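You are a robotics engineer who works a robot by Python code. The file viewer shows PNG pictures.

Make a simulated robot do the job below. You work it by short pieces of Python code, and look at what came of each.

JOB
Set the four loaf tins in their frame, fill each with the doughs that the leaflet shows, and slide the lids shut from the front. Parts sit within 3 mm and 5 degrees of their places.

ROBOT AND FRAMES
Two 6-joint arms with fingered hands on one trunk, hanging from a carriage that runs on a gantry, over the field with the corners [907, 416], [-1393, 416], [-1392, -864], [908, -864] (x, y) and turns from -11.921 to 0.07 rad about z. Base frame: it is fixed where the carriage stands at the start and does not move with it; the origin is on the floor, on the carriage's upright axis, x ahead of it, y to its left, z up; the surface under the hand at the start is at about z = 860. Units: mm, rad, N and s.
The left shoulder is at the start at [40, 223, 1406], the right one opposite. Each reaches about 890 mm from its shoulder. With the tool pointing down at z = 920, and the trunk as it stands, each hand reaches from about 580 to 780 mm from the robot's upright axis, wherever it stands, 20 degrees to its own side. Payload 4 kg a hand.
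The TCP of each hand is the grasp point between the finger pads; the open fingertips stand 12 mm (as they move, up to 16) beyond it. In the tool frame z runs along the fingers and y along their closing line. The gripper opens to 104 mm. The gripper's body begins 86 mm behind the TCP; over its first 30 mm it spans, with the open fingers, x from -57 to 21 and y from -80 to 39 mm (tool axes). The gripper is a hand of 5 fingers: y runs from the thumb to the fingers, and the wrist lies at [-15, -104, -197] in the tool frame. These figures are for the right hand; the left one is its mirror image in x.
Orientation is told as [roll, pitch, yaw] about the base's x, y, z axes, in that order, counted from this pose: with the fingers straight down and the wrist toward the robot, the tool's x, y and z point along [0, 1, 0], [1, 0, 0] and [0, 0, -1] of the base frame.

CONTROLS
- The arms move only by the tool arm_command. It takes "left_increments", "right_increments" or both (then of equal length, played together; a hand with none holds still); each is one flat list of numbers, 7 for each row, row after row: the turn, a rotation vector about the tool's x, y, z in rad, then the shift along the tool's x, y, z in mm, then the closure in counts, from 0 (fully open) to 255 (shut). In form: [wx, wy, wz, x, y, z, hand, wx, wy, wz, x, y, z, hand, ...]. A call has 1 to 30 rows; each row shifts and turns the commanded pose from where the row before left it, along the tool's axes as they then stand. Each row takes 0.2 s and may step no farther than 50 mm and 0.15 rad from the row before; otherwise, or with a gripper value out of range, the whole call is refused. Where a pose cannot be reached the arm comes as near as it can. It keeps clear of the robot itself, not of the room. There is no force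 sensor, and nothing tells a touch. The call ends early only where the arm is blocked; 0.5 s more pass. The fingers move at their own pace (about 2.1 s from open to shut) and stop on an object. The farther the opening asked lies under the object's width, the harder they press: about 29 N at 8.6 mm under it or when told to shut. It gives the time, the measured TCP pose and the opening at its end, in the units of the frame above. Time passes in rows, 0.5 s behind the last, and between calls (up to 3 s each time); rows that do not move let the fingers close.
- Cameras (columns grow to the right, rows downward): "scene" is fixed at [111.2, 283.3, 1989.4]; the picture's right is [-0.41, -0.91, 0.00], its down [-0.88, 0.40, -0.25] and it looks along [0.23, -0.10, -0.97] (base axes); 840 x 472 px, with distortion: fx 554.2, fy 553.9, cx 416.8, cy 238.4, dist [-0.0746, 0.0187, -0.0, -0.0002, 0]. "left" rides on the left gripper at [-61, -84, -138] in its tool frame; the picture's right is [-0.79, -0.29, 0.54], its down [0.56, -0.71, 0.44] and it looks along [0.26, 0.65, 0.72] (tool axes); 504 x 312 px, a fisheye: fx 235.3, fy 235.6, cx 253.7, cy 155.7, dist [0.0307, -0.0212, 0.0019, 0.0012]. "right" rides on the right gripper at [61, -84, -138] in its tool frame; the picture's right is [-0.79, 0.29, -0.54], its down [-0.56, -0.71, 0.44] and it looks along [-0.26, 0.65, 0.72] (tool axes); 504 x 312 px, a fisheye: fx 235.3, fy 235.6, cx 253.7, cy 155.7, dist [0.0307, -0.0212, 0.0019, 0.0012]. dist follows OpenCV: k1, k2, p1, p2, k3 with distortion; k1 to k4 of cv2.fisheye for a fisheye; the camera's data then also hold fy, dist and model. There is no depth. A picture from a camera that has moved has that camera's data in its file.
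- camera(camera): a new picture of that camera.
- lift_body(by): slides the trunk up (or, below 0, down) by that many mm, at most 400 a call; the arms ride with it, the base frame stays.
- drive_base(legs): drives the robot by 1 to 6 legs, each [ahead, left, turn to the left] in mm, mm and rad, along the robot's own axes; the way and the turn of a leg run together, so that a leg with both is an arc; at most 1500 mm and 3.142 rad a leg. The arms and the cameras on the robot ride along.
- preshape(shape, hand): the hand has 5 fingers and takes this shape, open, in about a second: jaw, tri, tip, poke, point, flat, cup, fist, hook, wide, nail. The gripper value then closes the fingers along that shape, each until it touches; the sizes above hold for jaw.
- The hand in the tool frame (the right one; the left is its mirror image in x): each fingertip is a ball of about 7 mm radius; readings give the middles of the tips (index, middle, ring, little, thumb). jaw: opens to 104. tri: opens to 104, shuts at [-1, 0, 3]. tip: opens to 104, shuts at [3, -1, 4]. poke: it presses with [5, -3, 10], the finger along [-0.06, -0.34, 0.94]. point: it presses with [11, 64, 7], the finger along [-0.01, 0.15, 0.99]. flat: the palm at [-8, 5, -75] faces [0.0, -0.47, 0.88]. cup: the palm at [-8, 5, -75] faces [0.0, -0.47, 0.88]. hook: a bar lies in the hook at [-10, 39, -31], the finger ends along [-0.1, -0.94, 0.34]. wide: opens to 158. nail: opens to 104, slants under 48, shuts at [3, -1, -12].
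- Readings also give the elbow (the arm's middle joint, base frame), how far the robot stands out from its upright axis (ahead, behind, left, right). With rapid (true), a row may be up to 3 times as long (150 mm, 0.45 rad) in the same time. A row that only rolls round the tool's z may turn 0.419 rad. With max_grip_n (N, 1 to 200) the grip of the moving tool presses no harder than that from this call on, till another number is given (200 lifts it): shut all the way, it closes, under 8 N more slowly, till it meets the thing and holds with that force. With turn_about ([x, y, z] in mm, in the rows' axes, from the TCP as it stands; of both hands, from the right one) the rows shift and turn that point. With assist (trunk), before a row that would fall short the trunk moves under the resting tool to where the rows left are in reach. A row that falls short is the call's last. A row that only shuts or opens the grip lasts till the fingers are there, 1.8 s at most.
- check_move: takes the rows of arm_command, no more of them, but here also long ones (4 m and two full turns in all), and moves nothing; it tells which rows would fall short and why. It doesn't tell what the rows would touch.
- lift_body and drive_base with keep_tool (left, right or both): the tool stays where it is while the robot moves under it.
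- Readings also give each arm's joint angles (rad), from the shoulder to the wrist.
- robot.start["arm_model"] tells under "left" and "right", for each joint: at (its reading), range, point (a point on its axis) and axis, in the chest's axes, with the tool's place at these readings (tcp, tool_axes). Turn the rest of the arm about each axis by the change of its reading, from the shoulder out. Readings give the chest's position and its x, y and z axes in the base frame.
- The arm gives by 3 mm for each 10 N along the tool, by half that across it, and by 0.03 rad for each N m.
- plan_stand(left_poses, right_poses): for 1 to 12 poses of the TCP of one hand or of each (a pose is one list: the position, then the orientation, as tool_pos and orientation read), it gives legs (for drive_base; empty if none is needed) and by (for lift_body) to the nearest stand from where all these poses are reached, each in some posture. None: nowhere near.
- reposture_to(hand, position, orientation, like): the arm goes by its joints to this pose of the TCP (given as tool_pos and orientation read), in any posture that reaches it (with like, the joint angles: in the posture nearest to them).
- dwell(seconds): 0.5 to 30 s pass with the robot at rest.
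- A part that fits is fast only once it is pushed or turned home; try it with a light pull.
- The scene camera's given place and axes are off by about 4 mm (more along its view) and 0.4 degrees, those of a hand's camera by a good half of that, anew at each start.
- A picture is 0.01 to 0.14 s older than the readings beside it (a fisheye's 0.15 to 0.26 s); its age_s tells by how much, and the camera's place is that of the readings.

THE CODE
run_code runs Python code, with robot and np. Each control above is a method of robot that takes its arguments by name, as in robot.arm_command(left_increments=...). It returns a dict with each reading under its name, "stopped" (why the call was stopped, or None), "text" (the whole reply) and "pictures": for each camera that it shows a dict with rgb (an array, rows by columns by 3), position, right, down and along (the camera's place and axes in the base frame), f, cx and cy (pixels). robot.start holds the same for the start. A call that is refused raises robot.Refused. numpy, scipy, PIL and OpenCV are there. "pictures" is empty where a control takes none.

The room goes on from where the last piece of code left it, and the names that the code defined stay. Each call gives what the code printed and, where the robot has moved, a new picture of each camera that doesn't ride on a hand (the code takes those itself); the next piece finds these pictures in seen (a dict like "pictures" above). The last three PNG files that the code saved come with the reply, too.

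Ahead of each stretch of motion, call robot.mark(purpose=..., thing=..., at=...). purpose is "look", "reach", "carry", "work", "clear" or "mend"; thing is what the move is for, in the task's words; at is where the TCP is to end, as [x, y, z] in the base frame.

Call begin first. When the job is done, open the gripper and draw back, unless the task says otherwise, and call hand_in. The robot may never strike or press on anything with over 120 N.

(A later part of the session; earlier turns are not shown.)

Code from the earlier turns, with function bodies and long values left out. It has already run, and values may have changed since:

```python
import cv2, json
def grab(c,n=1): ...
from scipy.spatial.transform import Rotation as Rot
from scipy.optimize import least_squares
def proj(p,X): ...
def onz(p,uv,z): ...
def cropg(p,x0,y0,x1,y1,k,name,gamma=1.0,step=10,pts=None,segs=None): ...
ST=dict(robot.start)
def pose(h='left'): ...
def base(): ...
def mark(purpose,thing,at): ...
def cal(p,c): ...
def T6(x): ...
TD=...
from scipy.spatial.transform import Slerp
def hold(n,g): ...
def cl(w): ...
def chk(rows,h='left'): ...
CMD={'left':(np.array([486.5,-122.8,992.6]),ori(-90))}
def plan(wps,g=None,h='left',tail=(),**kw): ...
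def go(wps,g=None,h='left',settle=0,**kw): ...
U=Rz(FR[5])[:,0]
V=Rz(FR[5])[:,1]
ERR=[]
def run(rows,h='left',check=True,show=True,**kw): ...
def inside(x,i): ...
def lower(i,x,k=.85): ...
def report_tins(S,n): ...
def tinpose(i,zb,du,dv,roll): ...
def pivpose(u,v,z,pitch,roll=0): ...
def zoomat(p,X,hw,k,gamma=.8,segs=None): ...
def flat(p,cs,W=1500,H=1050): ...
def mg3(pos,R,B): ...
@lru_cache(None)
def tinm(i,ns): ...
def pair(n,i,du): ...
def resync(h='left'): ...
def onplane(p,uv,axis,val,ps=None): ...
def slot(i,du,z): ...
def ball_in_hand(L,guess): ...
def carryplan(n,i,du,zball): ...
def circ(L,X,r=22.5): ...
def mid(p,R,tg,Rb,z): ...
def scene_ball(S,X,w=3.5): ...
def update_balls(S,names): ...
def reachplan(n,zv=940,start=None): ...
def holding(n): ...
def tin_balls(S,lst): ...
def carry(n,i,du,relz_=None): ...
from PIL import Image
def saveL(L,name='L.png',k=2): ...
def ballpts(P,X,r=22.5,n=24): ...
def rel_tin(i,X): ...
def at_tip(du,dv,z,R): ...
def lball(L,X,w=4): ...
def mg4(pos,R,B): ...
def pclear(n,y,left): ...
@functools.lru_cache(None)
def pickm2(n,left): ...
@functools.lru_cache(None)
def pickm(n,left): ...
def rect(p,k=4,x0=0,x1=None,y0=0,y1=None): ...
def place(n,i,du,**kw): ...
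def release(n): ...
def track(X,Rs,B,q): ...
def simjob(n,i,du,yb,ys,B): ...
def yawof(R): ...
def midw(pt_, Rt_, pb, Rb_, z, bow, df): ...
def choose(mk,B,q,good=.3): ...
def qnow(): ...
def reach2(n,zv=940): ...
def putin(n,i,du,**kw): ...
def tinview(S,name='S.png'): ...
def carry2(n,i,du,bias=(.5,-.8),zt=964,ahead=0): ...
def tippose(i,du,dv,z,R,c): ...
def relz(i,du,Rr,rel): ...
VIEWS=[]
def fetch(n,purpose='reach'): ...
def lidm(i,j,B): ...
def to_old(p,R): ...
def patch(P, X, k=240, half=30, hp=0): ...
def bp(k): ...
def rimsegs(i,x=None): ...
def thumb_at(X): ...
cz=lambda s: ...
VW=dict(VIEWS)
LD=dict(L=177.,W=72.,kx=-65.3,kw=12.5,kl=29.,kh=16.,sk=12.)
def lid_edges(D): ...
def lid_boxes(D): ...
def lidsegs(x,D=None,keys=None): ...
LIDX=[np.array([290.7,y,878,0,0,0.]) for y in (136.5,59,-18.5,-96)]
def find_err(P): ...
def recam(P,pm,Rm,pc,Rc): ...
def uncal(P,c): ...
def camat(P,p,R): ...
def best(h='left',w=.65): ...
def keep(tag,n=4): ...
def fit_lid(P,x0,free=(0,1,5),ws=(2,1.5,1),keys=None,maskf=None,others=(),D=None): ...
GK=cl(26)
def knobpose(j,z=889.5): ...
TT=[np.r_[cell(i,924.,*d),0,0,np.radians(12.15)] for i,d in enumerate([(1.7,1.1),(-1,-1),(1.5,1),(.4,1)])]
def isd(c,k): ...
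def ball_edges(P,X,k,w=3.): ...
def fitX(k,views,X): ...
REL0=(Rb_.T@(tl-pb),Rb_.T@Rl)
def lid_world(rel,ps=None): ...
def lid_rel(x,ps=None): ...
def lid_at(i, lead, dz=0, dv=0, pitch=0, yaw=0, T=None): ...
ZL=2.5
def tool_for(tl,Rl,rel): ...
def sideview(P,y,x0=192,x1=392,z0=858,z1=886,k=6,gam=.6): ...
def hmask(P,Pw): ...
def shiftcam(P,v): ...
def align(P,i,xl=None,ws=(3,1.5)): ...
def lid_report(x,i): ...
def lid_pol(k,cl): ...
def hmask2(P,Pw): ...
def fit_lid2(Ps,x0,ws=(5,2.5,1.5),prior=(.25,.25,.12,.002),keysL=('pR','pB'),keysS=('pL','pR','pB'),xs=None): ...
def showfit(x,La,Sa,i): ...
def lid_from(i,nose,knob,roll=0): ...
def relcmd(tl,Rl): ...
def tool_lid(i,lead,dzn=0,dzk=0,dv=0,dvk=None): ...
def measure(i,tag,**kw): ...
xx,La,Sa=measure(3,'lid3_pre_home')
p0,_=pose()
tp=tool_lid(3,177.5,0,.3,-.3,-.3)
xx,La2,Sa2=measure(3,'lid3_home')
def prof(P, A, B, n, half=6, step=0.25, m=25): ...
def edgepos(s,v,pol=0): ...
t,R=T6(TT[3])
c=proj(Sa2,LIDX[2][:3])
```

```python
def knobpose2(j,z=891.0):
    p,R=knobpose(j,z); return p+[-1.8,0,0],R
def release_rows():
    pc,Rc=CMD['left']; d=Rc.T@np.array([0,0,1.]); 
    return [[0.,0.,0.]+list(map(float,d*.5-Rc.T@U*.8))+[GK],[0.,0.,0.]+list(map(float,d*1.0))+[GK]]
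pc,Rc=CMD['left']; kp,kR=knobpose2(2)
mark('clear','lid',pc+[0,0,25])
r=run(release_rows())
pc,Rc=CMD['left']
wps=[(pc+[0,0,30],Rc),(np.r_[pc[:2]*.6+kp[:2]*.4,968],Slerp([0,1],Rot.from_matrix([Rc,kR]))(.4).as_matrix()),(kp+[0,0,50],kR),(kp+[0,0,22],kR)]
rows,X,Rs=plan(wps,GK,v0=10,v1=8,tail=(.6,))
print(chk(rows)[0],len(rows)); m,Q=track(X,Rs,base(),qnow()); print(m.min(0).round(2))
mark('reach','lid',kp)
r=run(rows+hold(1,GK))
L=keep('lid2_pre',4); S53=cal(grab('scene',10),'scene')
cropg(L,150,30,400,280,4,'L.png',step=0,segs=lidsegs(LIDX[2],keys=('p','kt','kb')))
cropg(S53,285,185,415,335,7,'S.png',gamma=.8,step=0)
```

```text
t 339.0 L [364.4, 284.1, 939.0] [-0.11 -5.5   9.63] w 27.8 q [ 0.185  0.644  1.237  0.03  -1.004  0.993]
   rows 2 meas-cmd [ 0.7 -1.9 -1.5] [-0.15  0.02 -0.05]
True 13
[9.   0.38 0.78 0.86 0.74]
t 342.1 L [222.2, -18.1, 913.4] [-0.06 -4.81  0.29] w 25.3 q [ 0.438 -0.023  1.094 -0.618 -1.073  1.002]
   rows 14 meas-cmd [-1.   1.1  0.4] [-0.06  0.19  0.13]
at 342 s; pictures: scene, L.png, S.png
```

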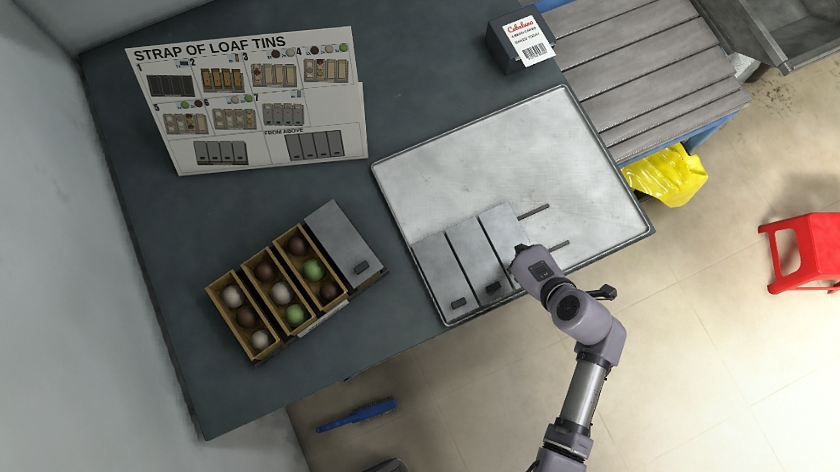

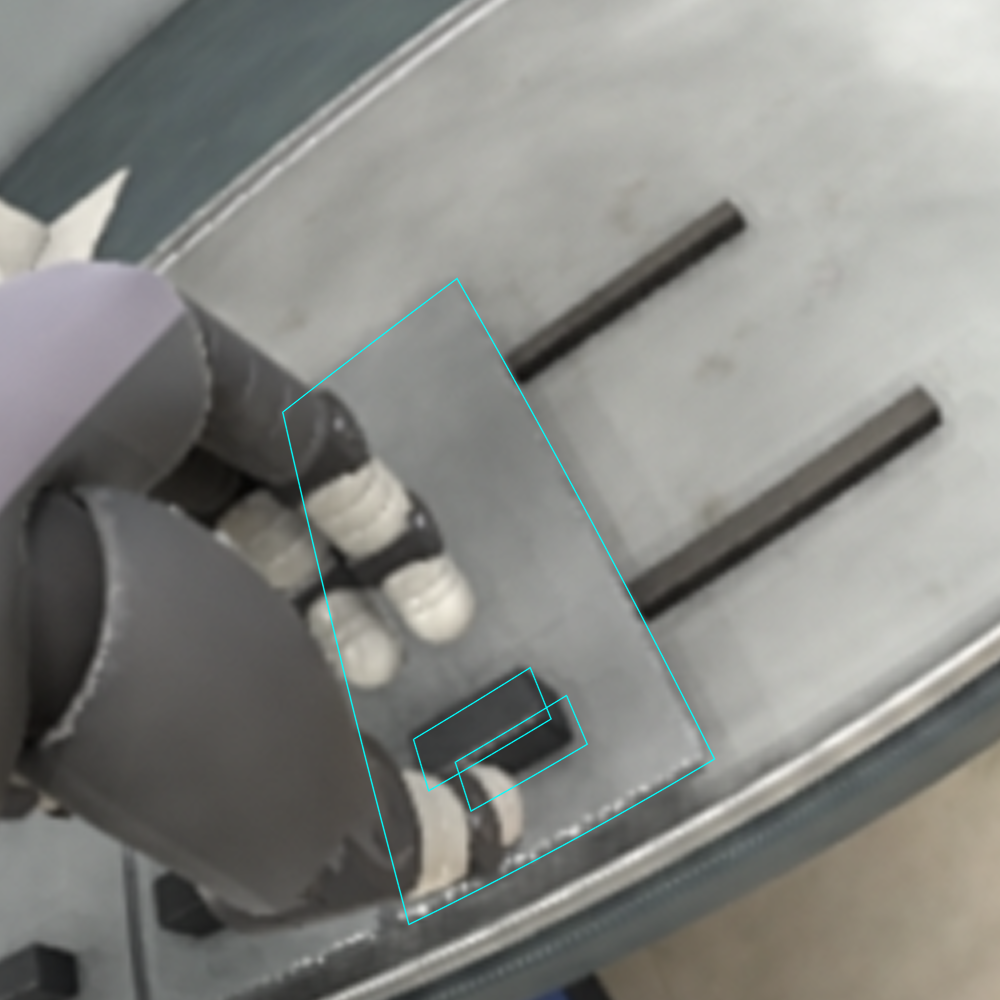

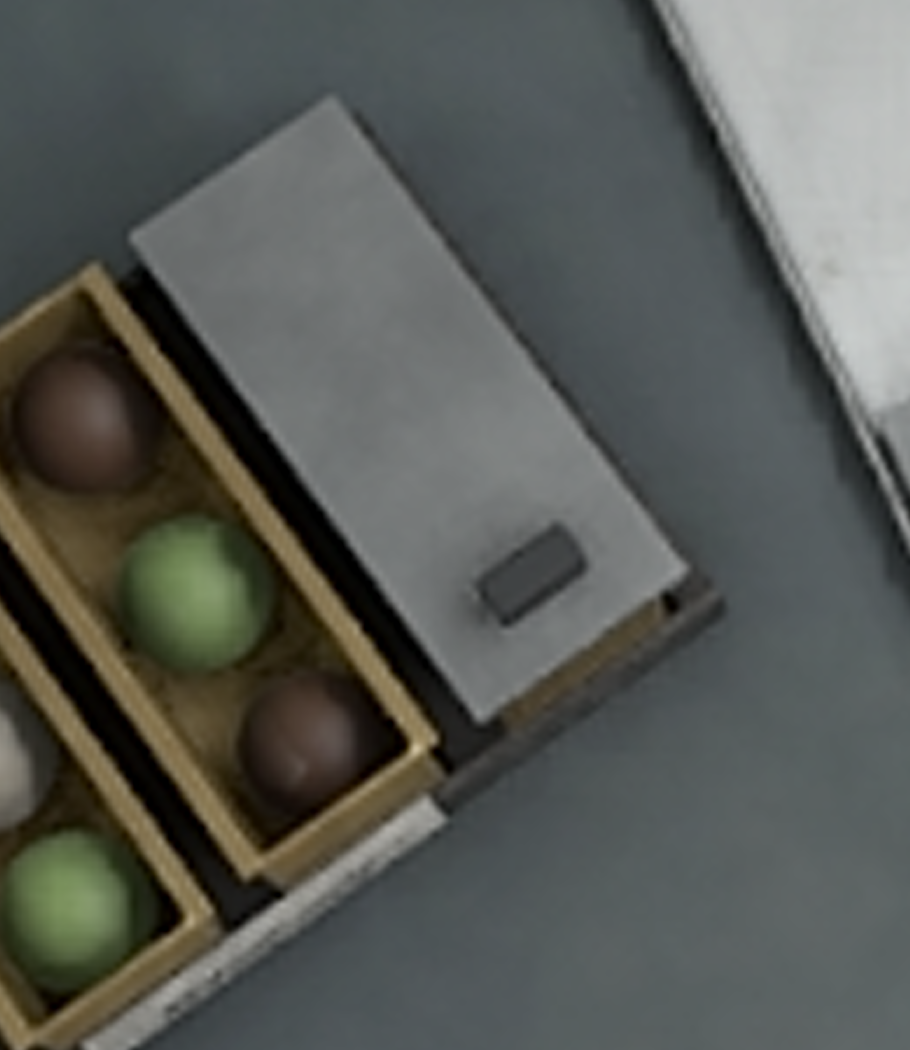

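```python
kp,kR=knobpose2(2,891.0)
mark('reach','lid',kp)
rows,X,Rs=plan([(kp,kR)],GK,v0=10,v1=4,v=10,tail=(.6,))
r=run(rows+hold(2,255),max_grip_n=200)
L=keep('lid2_grip',5); S54=cal(grab('scene',10),'scene')
x,info=fit_lid(S54,LIDX[2]+[1,0,0,0,0,0],keys=('pL','pR','pB'),maskf=hmask); print(x.round(3),info)
x2,info=fit_lid2([L,S54],x,prior=(.5,.5,.3,.004)); print(x2.round(3),np.degrees(x2[3:]).round(2),info)
x3,info=fit_lid2([L],x,prior=(.5,.5,.3,.004)); print(x3.round(3),np.degrees(x3[3:]).round(2),info)
cropg(L,150,30,400,280,4,'L.png',step=0,segs=lidsegs(x,keys=('p','kt')))
print(lid_rel(x,CMD['left']))
```

```text
t 344.7 L [222.8, -19.2, 890.5] [-0.06 -4.76  0.29] w 11.7 q [ 0.445 -0.019  1.007 -0.641 -1.009  1.054]
   rows 6 meas-cmd [-0.4 -0.  -0.5] [-0.06  0.24  0.13]
[291.882 -15.841 878.      0.      0.     -0.035] {'pL': (14, 0.2), 'pR': (16, -0.1), 'pB': (14, 0.07)}
[291.977 -15.449 878.705  -0.     -0.012  -0.016] [-0.01 -0.68 -0.94] [{'pR': (7, -0.19), 'pB': (2, 0.04)}, {'pL': (20, 0.02), 'pR': (8, -0.07), 'pB': (9, -0.0)}]
[290.969 -25.259 878.26    0.     -0.008  -0.146] [ 0.01 -0.43 -8.35] [{'pR': (33, -0.03), 'pB': (6, -0.01)}]
(array([ 3.151, 67.294, 18.937]), array([[-0.038,  0.999,  0.   ],
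       [ 0.995,  0.037,  0.087],
       [ 0.087,  0.003, -0.996]]))
at 345 s; pictures: scene, L.png
```

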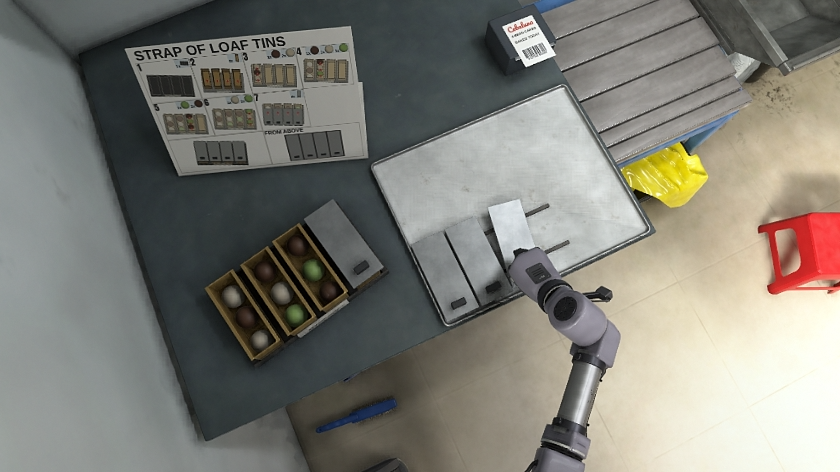

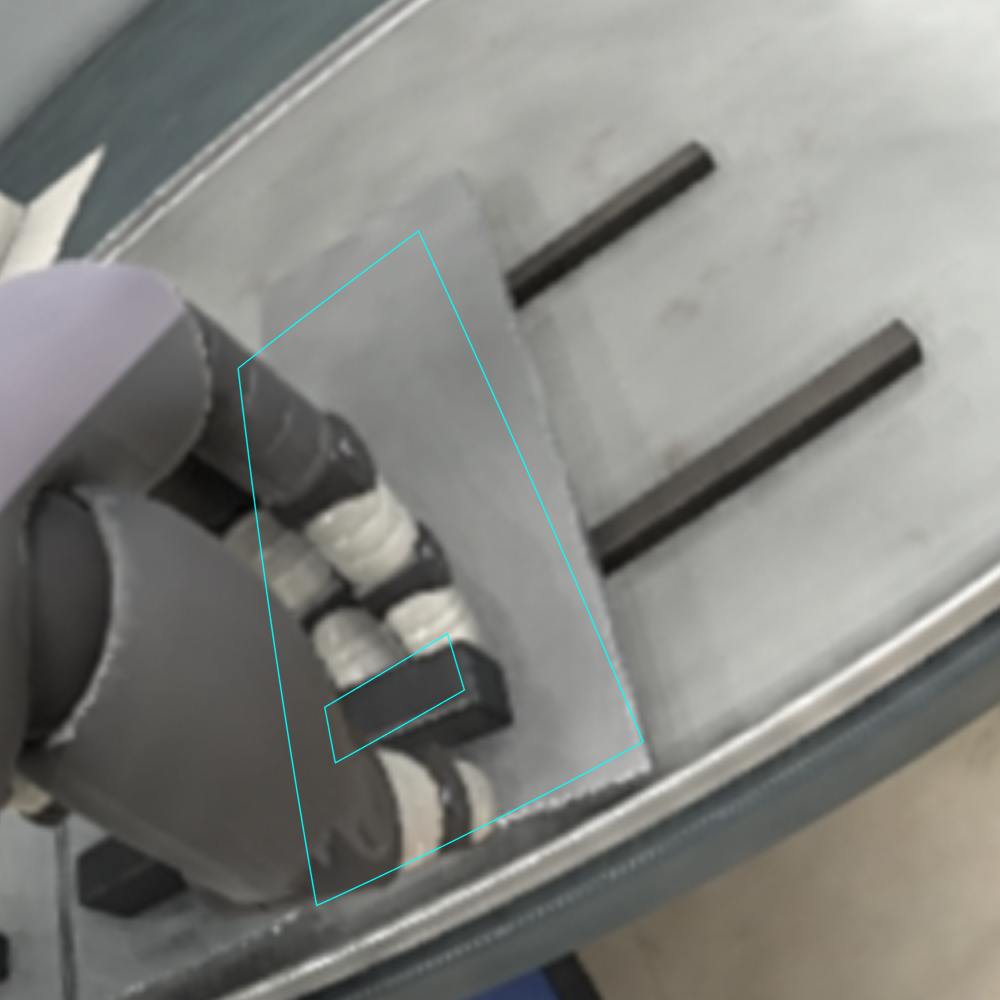

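```python
cropg(L,190,140,340,270,7,'L.png',step=0)
cropg(S54,425,185,565,320,7,'S.png',step=0)
cropg(VW['lid2_pre'],190,140,340,270,7,'L0.png',step=0)
print([t for t,_ in VIEWS][-14:])
```

```text
['lid3 reach', 'lid3 gripped', 'lid3 lifted', 'lid3 pre', 'lid3 pre', 'lid3 on rim', 'lid3 on rim 2', 'lid3 engage', 'lid3 third', 'lid3 shut', 'lid3_pre_home', 'lid3_home', 'lid2_pre', 'lid2_grip']
at 345 s; pictures: L.png, S.png, L0.png
```

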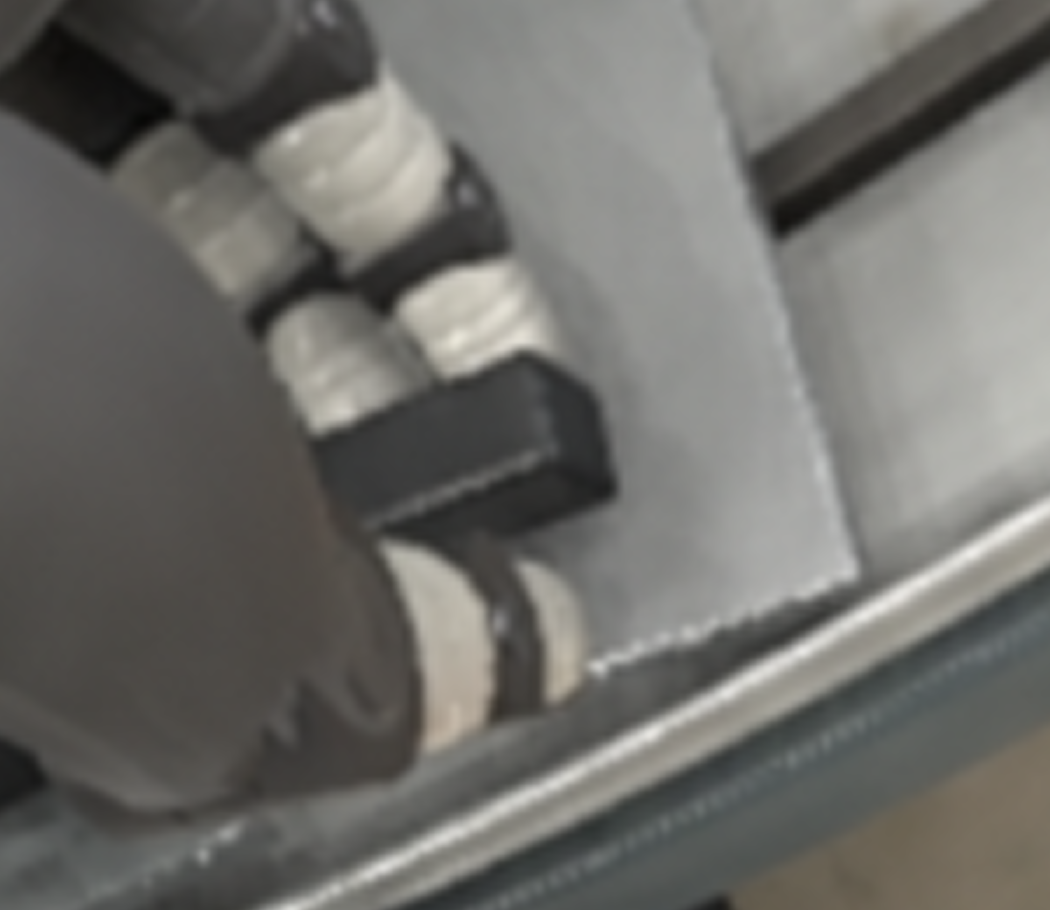

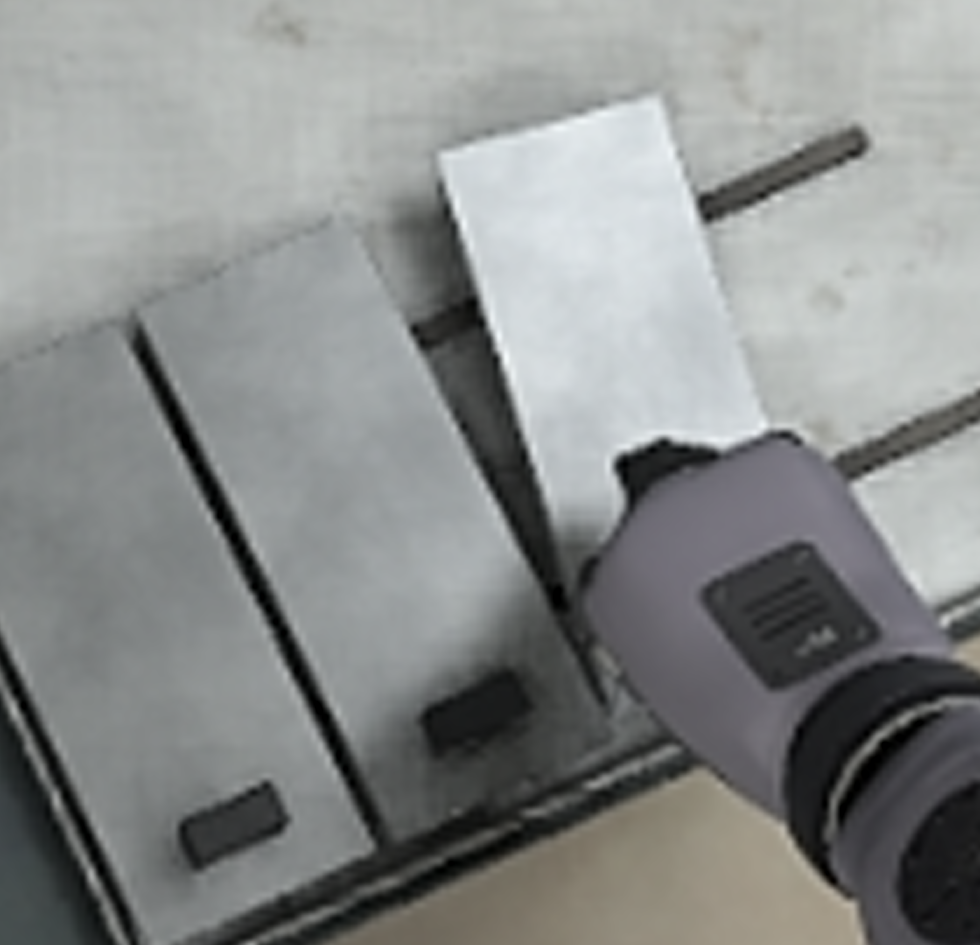

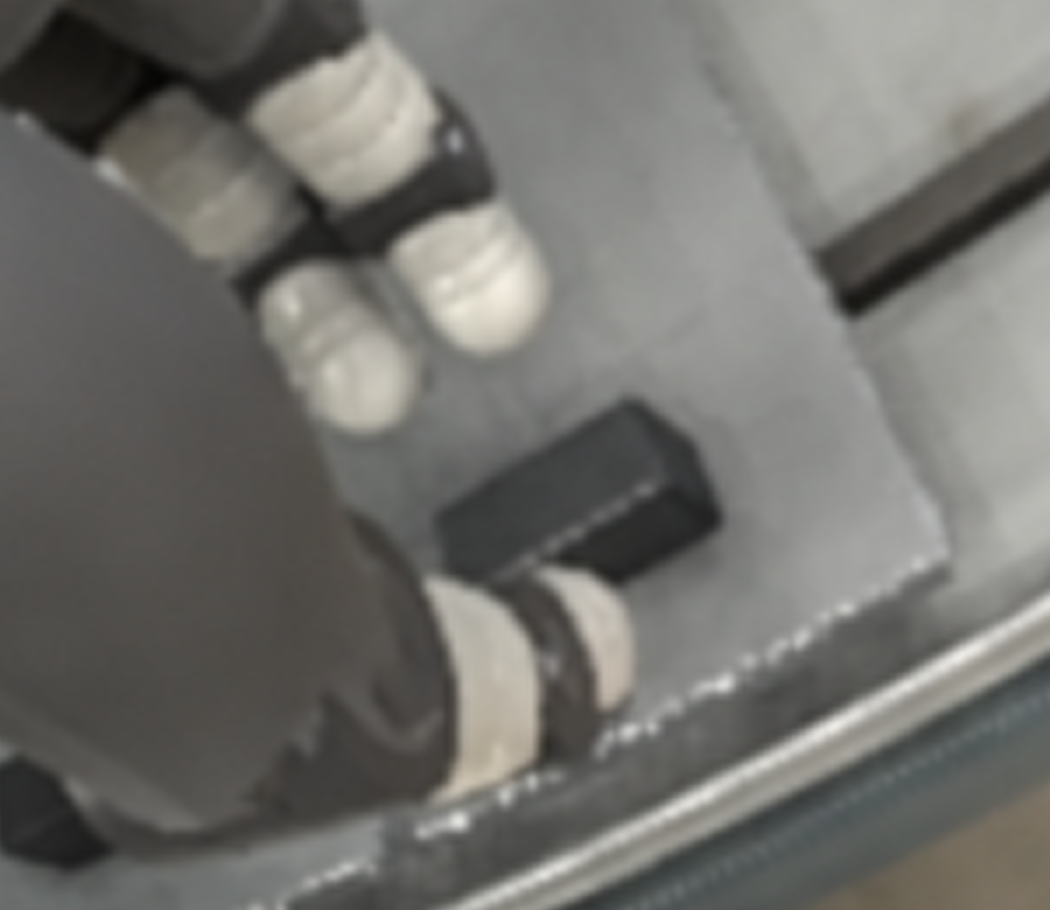

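```python
print([k for k in ST if 'left' in k])
for k in ST:
    if 'left' in k and 'tip' in k: print(k,ST[k])
for (st,cmd,rows,h) in ERR[-22:]:
    ks=[k for k in st if 'left' in k and 'tip' in k]
    print(st['clock'],np.round(cmd[0],1),st['left_gripper_width'],rows[-1][6],[st[k] for k in ks])
ims=[]
for t in ('lid3 reach','lid3 gripped','lid3 lifted','lid2_grip'):
    cropg(VW[t],190,140,340,270,4,'tmp.png',step=0); ims.append(np.array(Image.open('tmp.png')))
Image.fromarray(np.vstack([np.hstack(ims[:2]),np.hstack(ims[2:])])).save('L.png')
```

```text
['left_tool_pos', 'left_orientation', 'left_gripper_width', 'left_shape', 'left_fingertips', 'left_joint angles', 'left_elbow', 'trunk travel left (down, up)', "left joints allow a turn about the tool's z of"]
left_fingertips [[-7.6, 12.0, 3.3], [10.3, 14.6, 2.9], [27.1, -6.9, -63.3], [42.7, -10.1, -67.5], [4.0, -17.6, 3.5]]
299.0 [412.4 378.7 904.8] 32.6 191 [[[-7.1, 21.9, 3.5], [9.8, 23.4, 4.0], [25.6, -7.2, -60.5], [41.9, -10.6, -64.8], [-0.4, -23.0, 3.3]]]
302.0 [234.  322.  895.2] 28.4 191 [[[-7.2, 19.0, 3.3], [10.7, 20.5, 3.3], [26.7, -3.3, -65.2], [43.1, -8.2, -70.4], [-0.6, -22.4, 3.5]]]
303.7 [234.  322.  895.2] 52.1 128 [[[-7.3, 32.9, 3.6], [10.5, 32.6, 4.1], [25.0, -6.5, -55.7], [41.7, -10.0, -62.2], [-0.4, -33.8, 4.1]]]
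306.8 [289.4 255.6 907.4] 51.9 128 [[[-7.3, 32.9, 3.6], [10.5, 32.6, 4.1], [25.0, -6.5, -55.7], [41.7, -10.0, -62.2], [-0.4, -33.8, 4.1]]]
310.3 [287.8 256.5 905.5] 51.6 128 [[[-7.3, 32.9, 3.6], [10.5, 32.6, 4.1], [25.0, -6.5, -55.7], [41.7, -10.0, -62.2], [0.0, -33.0, 3.2]]]
312.4 [252.9 284.8 885.4] 58.4 108 [[[-8.8, 36.8, 3.8], [10.4, 36.6, 4.2], [25.0, -6.5, -55.7], [41.7, -10.0, -62.2], [0.1, -39.2, 3.2]]]
314.1 [252.9 284.8 889.6] 32.7 191 [[[-7.2, 22.7, 3.8], [10.0, 23.4, 3.8], [26.3, -7.1, -59.4], [42.7, -10.0, -66.0], [0.3, -26.7, 3.3]]]
316.8 [412.6 378.7 902.3] 29.1 191 [[[-6.7, 19.6, 4.7], [10.3, 20.1, 3.0], [26.4, -5.1, -65.8], [42.8, -7.3, -70.3], [1.0, -23.4, 2.2]]]
318.5 [412.6 378.7 902.3] 45.1 147 [[[-8.4, 29.4, 4.2], [10.0, 30.1, 4.3], [25.8, -5.9, -54.2], [42.3, -9.9, -62.6], [0.0, -30.2, 2.4]]]
322.4 [225.  -97.2 889.5] 24.2 191 [[[-6.4, 20.1, 4.2], [9.5, 20.2, 4.3], [25.8, -5.9, -54.2], [42.3, -9.9, -62.6], [0.7, -21.3, 2.8]]]
323.7 [225.  -97.2 891. ] 14.7 255 [[[-6.6, 12.6, 2.9], [9.5, 13.4, 3.6], [26.1, -6.6, -63.0], [42.2, -10.8, -67.2], [0.2, -9.7, -0.3]]]
325.2 [225.  -97.2 931. ] 14.7 255 [[[-7.4, 14.2, 3.3], [9.5, 13.4, 3.6], [27.4, -4.7, -65.3], [42.3, -7.2, -70.3], [0.2, -9.7, -0.3]]]
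328.3 [182.3 247.1 949. ] 14.6 255 [[[-7.4, 14.2, 3.3], [10.3, 13.3, 2.7], [27.4, -4.7, -65.3], [43.2, -6.7, -69.8], [0.2, -9.7, -0.3]]]
329.6 [194.9 250.  938.7] 13.8 255 [[[-6.6, 12.9, 2.3], [10.3, 13.3, 2.7], [27.4, -4.7, -65.3], [43.2, -6.7, -69.8], [-1.6, -8.1, 0.4]]]
330.9 [195.1 250.  938.7] 13.8 255 [[[-6.6, 12.9, 2.3], [10.3, 13.3, 2.7], [27.4, -4.7, -65.3], [43.2, -6.7, -69.8], [-1.6, -8.1, 0.4]]]
332.0 [204.1 252.  938.7] 13.6 255 [[[-6.6, 12.9, 2.3], [10.3, 13.3, 2.7], [27.4, -4.7, -65.3], [43.2, -6.7, -69.8], [-1.6, -8.1, 0.4]]]
333.9 [244.6 260.7 938.7] 13.6 255 [[[-6.6, 12.9, 2.3], [10.3, 13.3, 2.7], [27.4, -4.7, -65.3], [43.2, -6.7, -69.8], [0.1, -8.9, 0.8]]]
336.4 [362.  285.8 939. ] 13.6 255 [[[-6.6, 12.9, 2.3], [11.3, 11.6, 1.8], [27.4, -4.7, -65.3], [43.2, -6.7, -69.8], [-1.6, -9.9, 1.7]]]
337.3 [364.4 286.2 939. ] 14.1 255 [[[-6.8, 11.6, 2.3], [11.3, 11.6, 1.8], [27.4, -4.7, -65.3], [43.2, -6.7, -69.8], [-1.6, -9.9, 1.7]]]
339.0 [363.7 286.  940.5] 27.8 191 [[[-7.5, 20.5, 4.1], [9.5, 19.6, 4.0], [25.6, -7.0, -55.4], [42.0, -9.7, -61.2], [0.6, -26.1, 3.5]]]
342.1 [223.2 -19.2 913. ] 25.3 191 [[[-7.5, 20.5, 4.1], [9.5, 19.6, 4.0], [25.6, -7.0, -55.4], [42.0, -9.7, -61.2], [0.0, -19.6, 3.6]]]
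344.7 [223.2 -19.2 891. ] 11.7 255 [[[-7.6, 12.0, 3.3], [10.3, 14.6, 2.9], [27.1, -6.9, -63.3], [42.7, -10.1, -67.5], [4.0, -17.6, 3.5]]]
at 345 s; pictures: tmp.png, L.png
```

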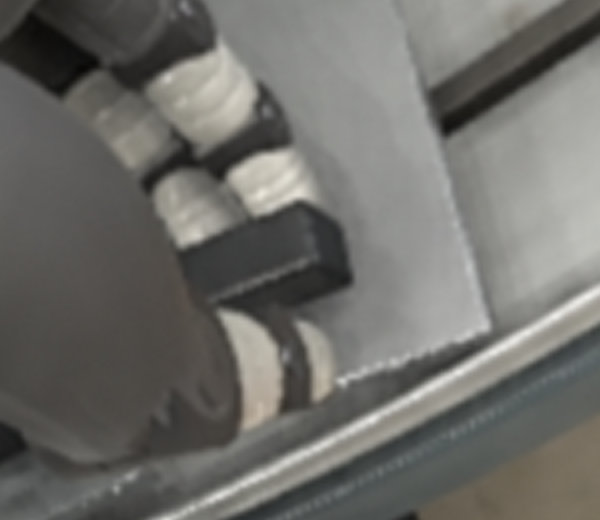

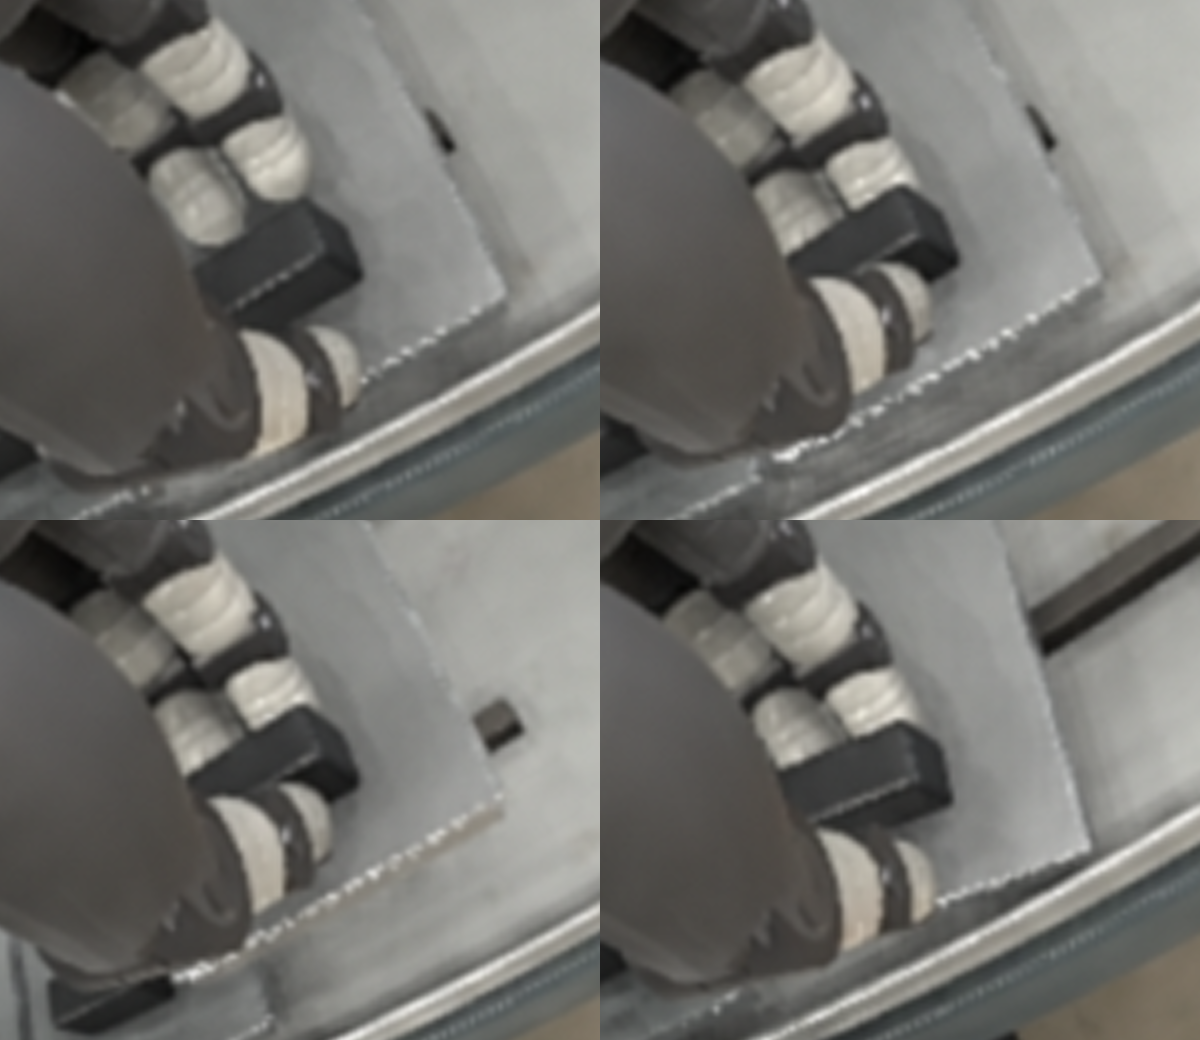

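```python
hl,hw=LD['L']/2,LD['W']/2
obs=[(S54,[hl,hw,0],(487.6,206.9)),(S54,[hl,-hw,0],(519.3,198.3)),(L,[hl,-hw,0],(264.5,72)),(L,[-hl,-hw,0],(313,223)),(L,[LD['kx']+6.25,-14.5,16],(265.3,190)),(L,[LD['kx']-6.25,-14.5,16],(269,204.6))]
def f(x):
    t,R=T6(x); return np.concatenate([proj(P,t+R@np.array(q))-np.array(u) for P,q,u in obs])
s=least_squares(f,LIDX[2],x_scale=[1,1,1,.01,.01,.01]); xt=s.x; print(xt[:3].round(1),np.degrees(xt[3:]).round(1),s.fun.round(1))
t,R=T6(xt); print('knob base',(t+R@[LD['kx'],0,0]).round(1),'tail',(t+R@[-hl,0,0]).round(1),'nose',(t+R@[hl,0,0]).round(1))
pc,Rc=best()
for nm,tp in zip(('idx','mid','thumb'),np.array(ST['left_fingertips'])[[0,1,4]]):
    w=pc+Rc@tp; print(nm,w.round(1),'in lid',(R.T@(w-t)-[LD['kx'],0,0]).round(1))
cropg(L,150,30,400,280,4,'L.png',step=0,segs=lidsegs(xt,keys=('p','kt','kb')))
# battens
for q in [(770,212),(864,140)]: print(onz(S54,np.array([425+q[0]/7,185+q[1]/7]),870.).round(1))
for q in [(850,465)]: print(onz(S54,np.array([425+q[0]/7,185+q[1]/7]),870.).round(1))
```

```text
[289.  -26.5 886.1] [ 2.3 -4.3 -9.1] [-0.4 -0.2  0.3  0.  -0.   0.1  0.1 -0.1  0.2 -0.7 -0.2  0.8]
knob base [224.7 -16.2 881.3] tail [201.9 -12.6 879.5] nose [376.2 -40.4 892.7]
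idx [235.3 -26.7 888.6] in lid [12.6 -8.5  6.7]
mid [237.8  -8.8 889.2] in lid [12.3  9.6  6.6]
thumb [205.8 -15.2 885.8] in lid [-18.4  -1.8   6. ]
[327.8 -95.6 870. ]
[ 336.2 -133.   870. ]
[247.2 -80.3 870. ]
at 345 s; pictures: L.png
```

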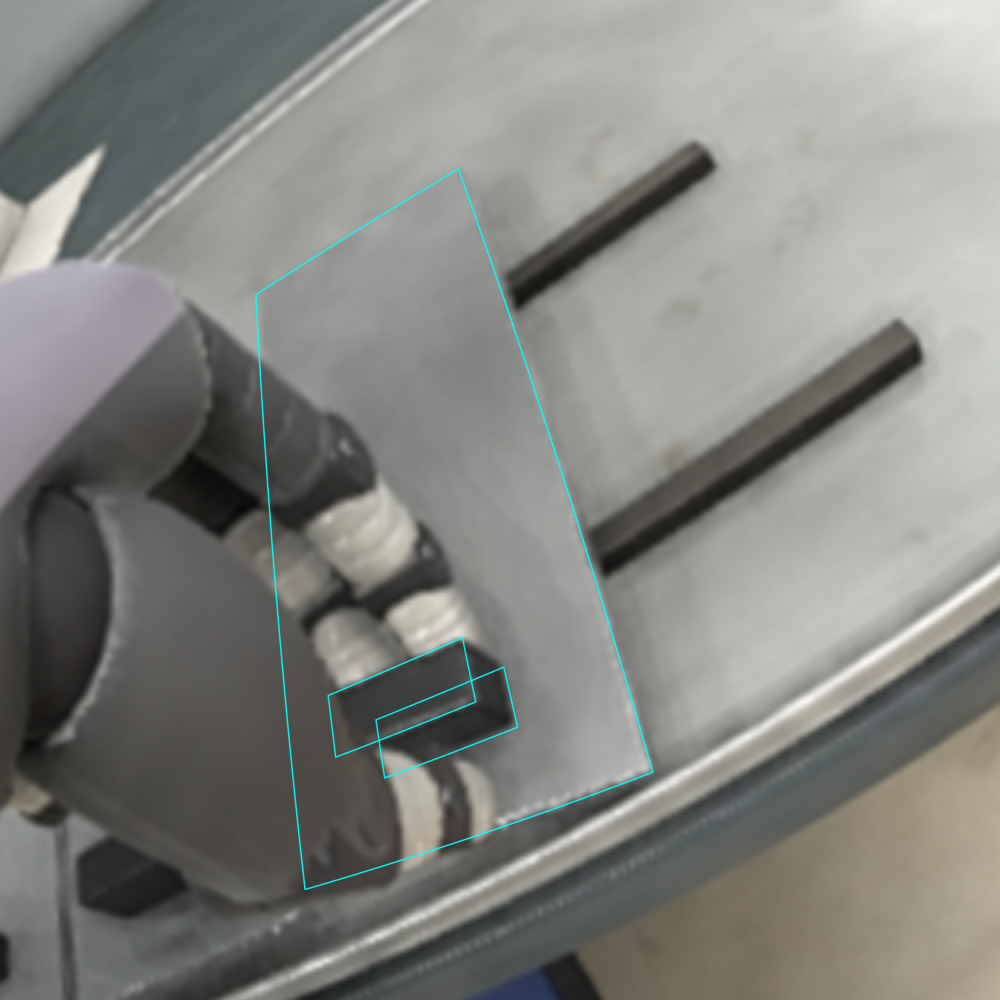

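```python
pc,Rc=CMD['left']; d=Rc.T@np.array([0,0,1.])
mark('mend','lid',pc+[0,0,2.5])
r=run([[0.,0.,0.]+list(map(float,d*1.0))+[cl(30)],[0.,0.,0.]+list(map(float,d*1.5))+[cl(30)]]+hold(1,cl(30)))
print(ST['left_fingertips'])
L=keep('lid2_open',5); S55=cal(grab('scene',10),'scene')
cropg(L,150,30,400,280,4,'L.png',step=0)
cropg(S55,425,185,565,320,7,'S.png',step=0)
```

```text
t 345.8 L [221.4, -19.2, 892.8] [-0.17 -4.81  0.34] w 32.0 q [ 0.443 -0.019  1.018 -0.639 -1.014  1.049]
   rows 3 meas-cmd [-1.8 -0.  -0.7] [-0.17  0.19  0.18]
[[-7.0, 21.2, 2.6], [9.8, 23.2, 3.7], [26.7, -7.1, -59.5], [42.3, -10.2, -64.5], [1.3, -25.2, 2.9]]
at 346 s; pictures: scene, L.png, S.png
```

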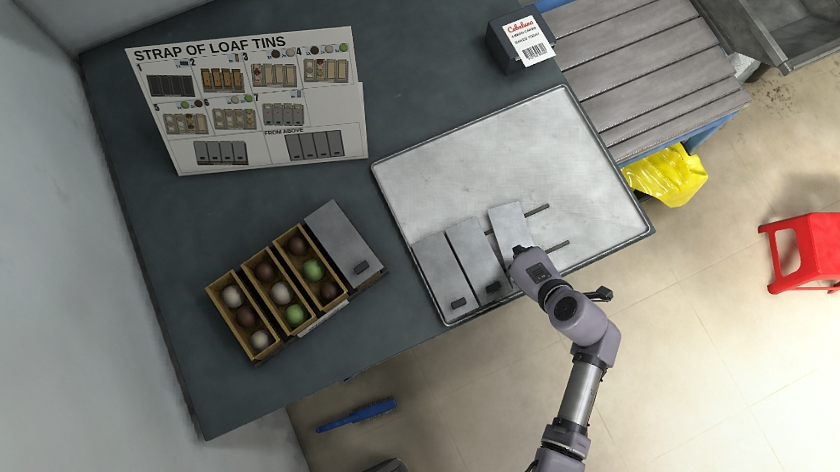

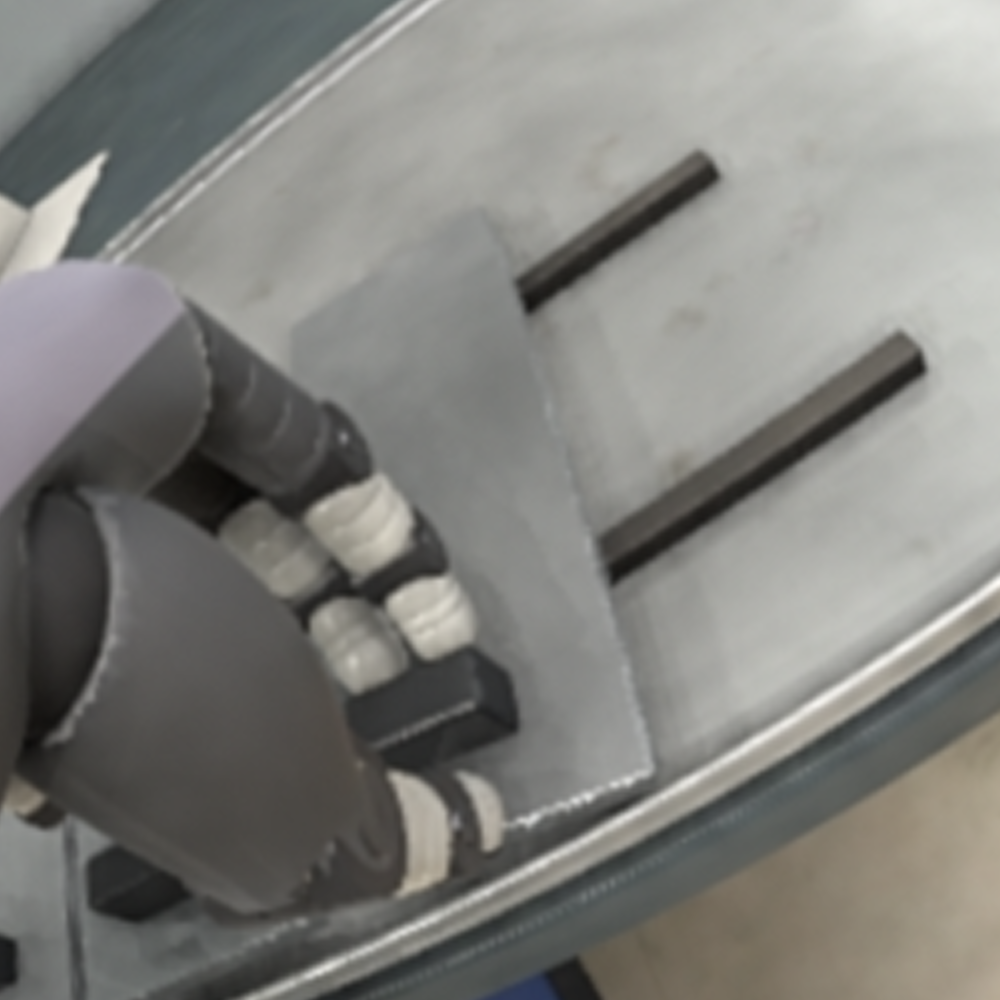

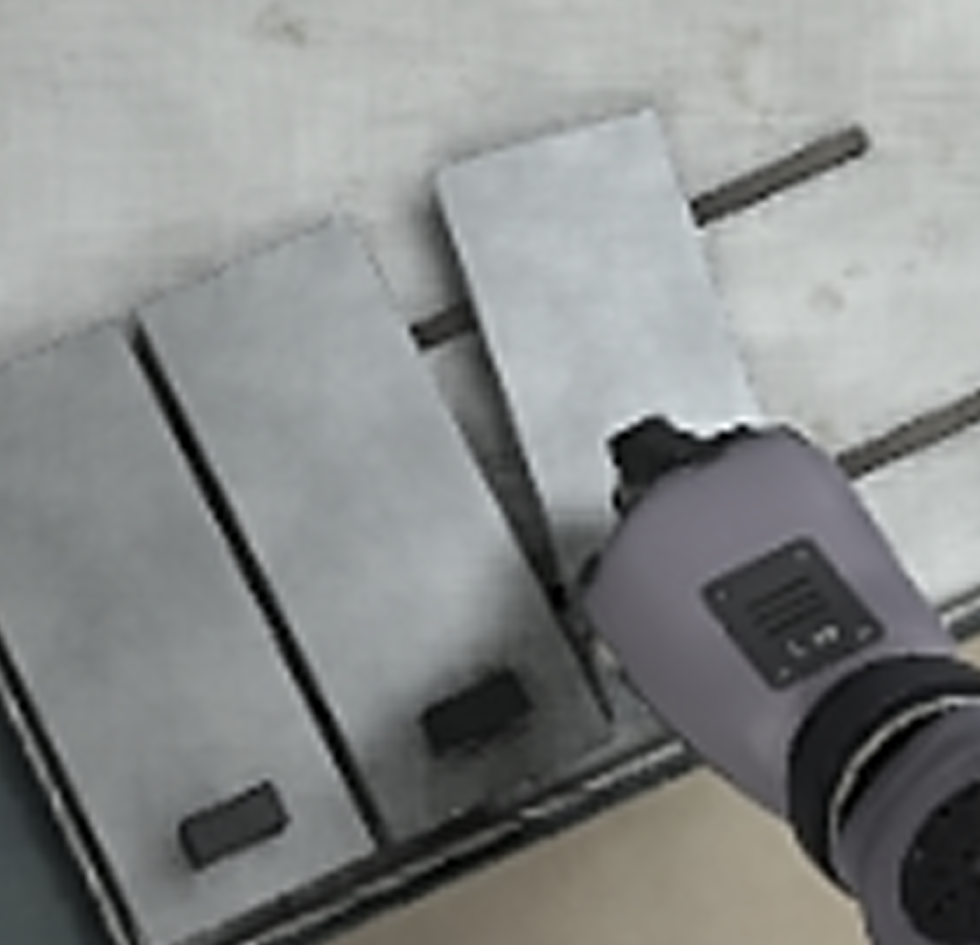

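```python
obs=[(S55,[hl,hw,0],(425+437/7,185+172/7)),(S55,[hl,-hw,0],(425+652/7,185+108/7)),(L,[hl,-hw,0],(150+482/4,30+205/4)),(L,[-hl,-hw,0],(150+655/4,30+775/4)),(L,[LD['kx']+6.25,-14.5,16],(150+471/4,30+646/4)),(L,[LD['kx']-6.25,-14.5,16],(150+478/4,30+699/4))]
s=least_squares(f,xt,x_scale=[1,1,1,.01,.01,.01]); xt=s.x; print(xt[:3].round(1),np.degrees(xt[3:]).round(1),s.fun.round(1))
x2,info=fit_lid2([L,S55],xt,prior=(2,2,2,.03),ws=(3,1.5),keysL=('pR','pB','pF')); print(x2[:3].round(1),np.degrees(x2[3:]).round(1),info)
xs,info=fit_lid(S55,np.r_[x2[:2],878,0,0,x2[5]],keys=('pL','pR','pB'),maskf=hmask); print(xs[:3].round(1),np.degrees(xs[3:]).round(1),info)
for xx in (x2,xs):
    t,R=T6(xx); print('knob base',(t+R@[LD['kx'],0,0]).round(1),'tail',(t+R@[-hl,0,0]).round(1),'nose',(t+R@[hl,0,0]).round(1))
pc,Rc=best(); t,R=T6(x2)
for nm,tp in zip(('idx','mid','thumb'),np.array(ST['left_fingertips'])[[0,1,4]]):
    w=pc+Rc@tp; print(nm,w.round(1),'in lid',(R.T@(w-t)-[LD['kx'],0,0]).round(1))
cropg(L,150,30,400,280,4,'L.png',step=0,segs=lidsegs(x2,keys=('p','kt','kb')))
# the same for the good grip of the first lid
Lg=VW['lid3 gripped']; 
cropg(Lg,150,30,400,280,4,'L0.png',step=0,segs=lidsegs(lid_world(REL0,(np.array([225.,-97.2,891.]),knobpose(3)[1])),keys=('p','kt','kb')))
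```

```text
[287.7 -26.3 880.5] [ 0.5  0.5 -8.7] [-1.1 -0.2  0.3  0.2  0.3 -0.1  0.2  0.  -0.5 -1.1  0.4  1. ]
[288.  -26.3 880.6] [ 1.7  0.6 -8.6] [{'pR': (30, 0.01), 'pB': (4, -0.06), 'pF': (14, -0.03)}, {'pL': (31, -0.08), 'pR': (27, 0.2), 'pB': (28, 0.01)}]
[288.3 -27.2 878. ] [ 0.   0.  -8.5] {'pL': (26, -0.07), 'pR': (23, 0.42), 'pB': (24, -0.0)}
knob base [223.5 -16.6 881.3] tail [200.5 -13.1 881.5] nose [375.5 -39.5 879.6]
knob base [223.7 -17.5 878. ] tail [200.8 -14.1 878. ] nose [375.8 -40.2 878. ]
idx [243.9 -26.1 892.5] in lid [21.5 -6.  11.6]
mid [246.   -9.3 891.6] in lid [21.  10.8 10.2]
thumb [197.7 -18.  888.2] in lid [-25.3  -5.1   6.8]
at 346 s; pictures: L.png, L0.png
```

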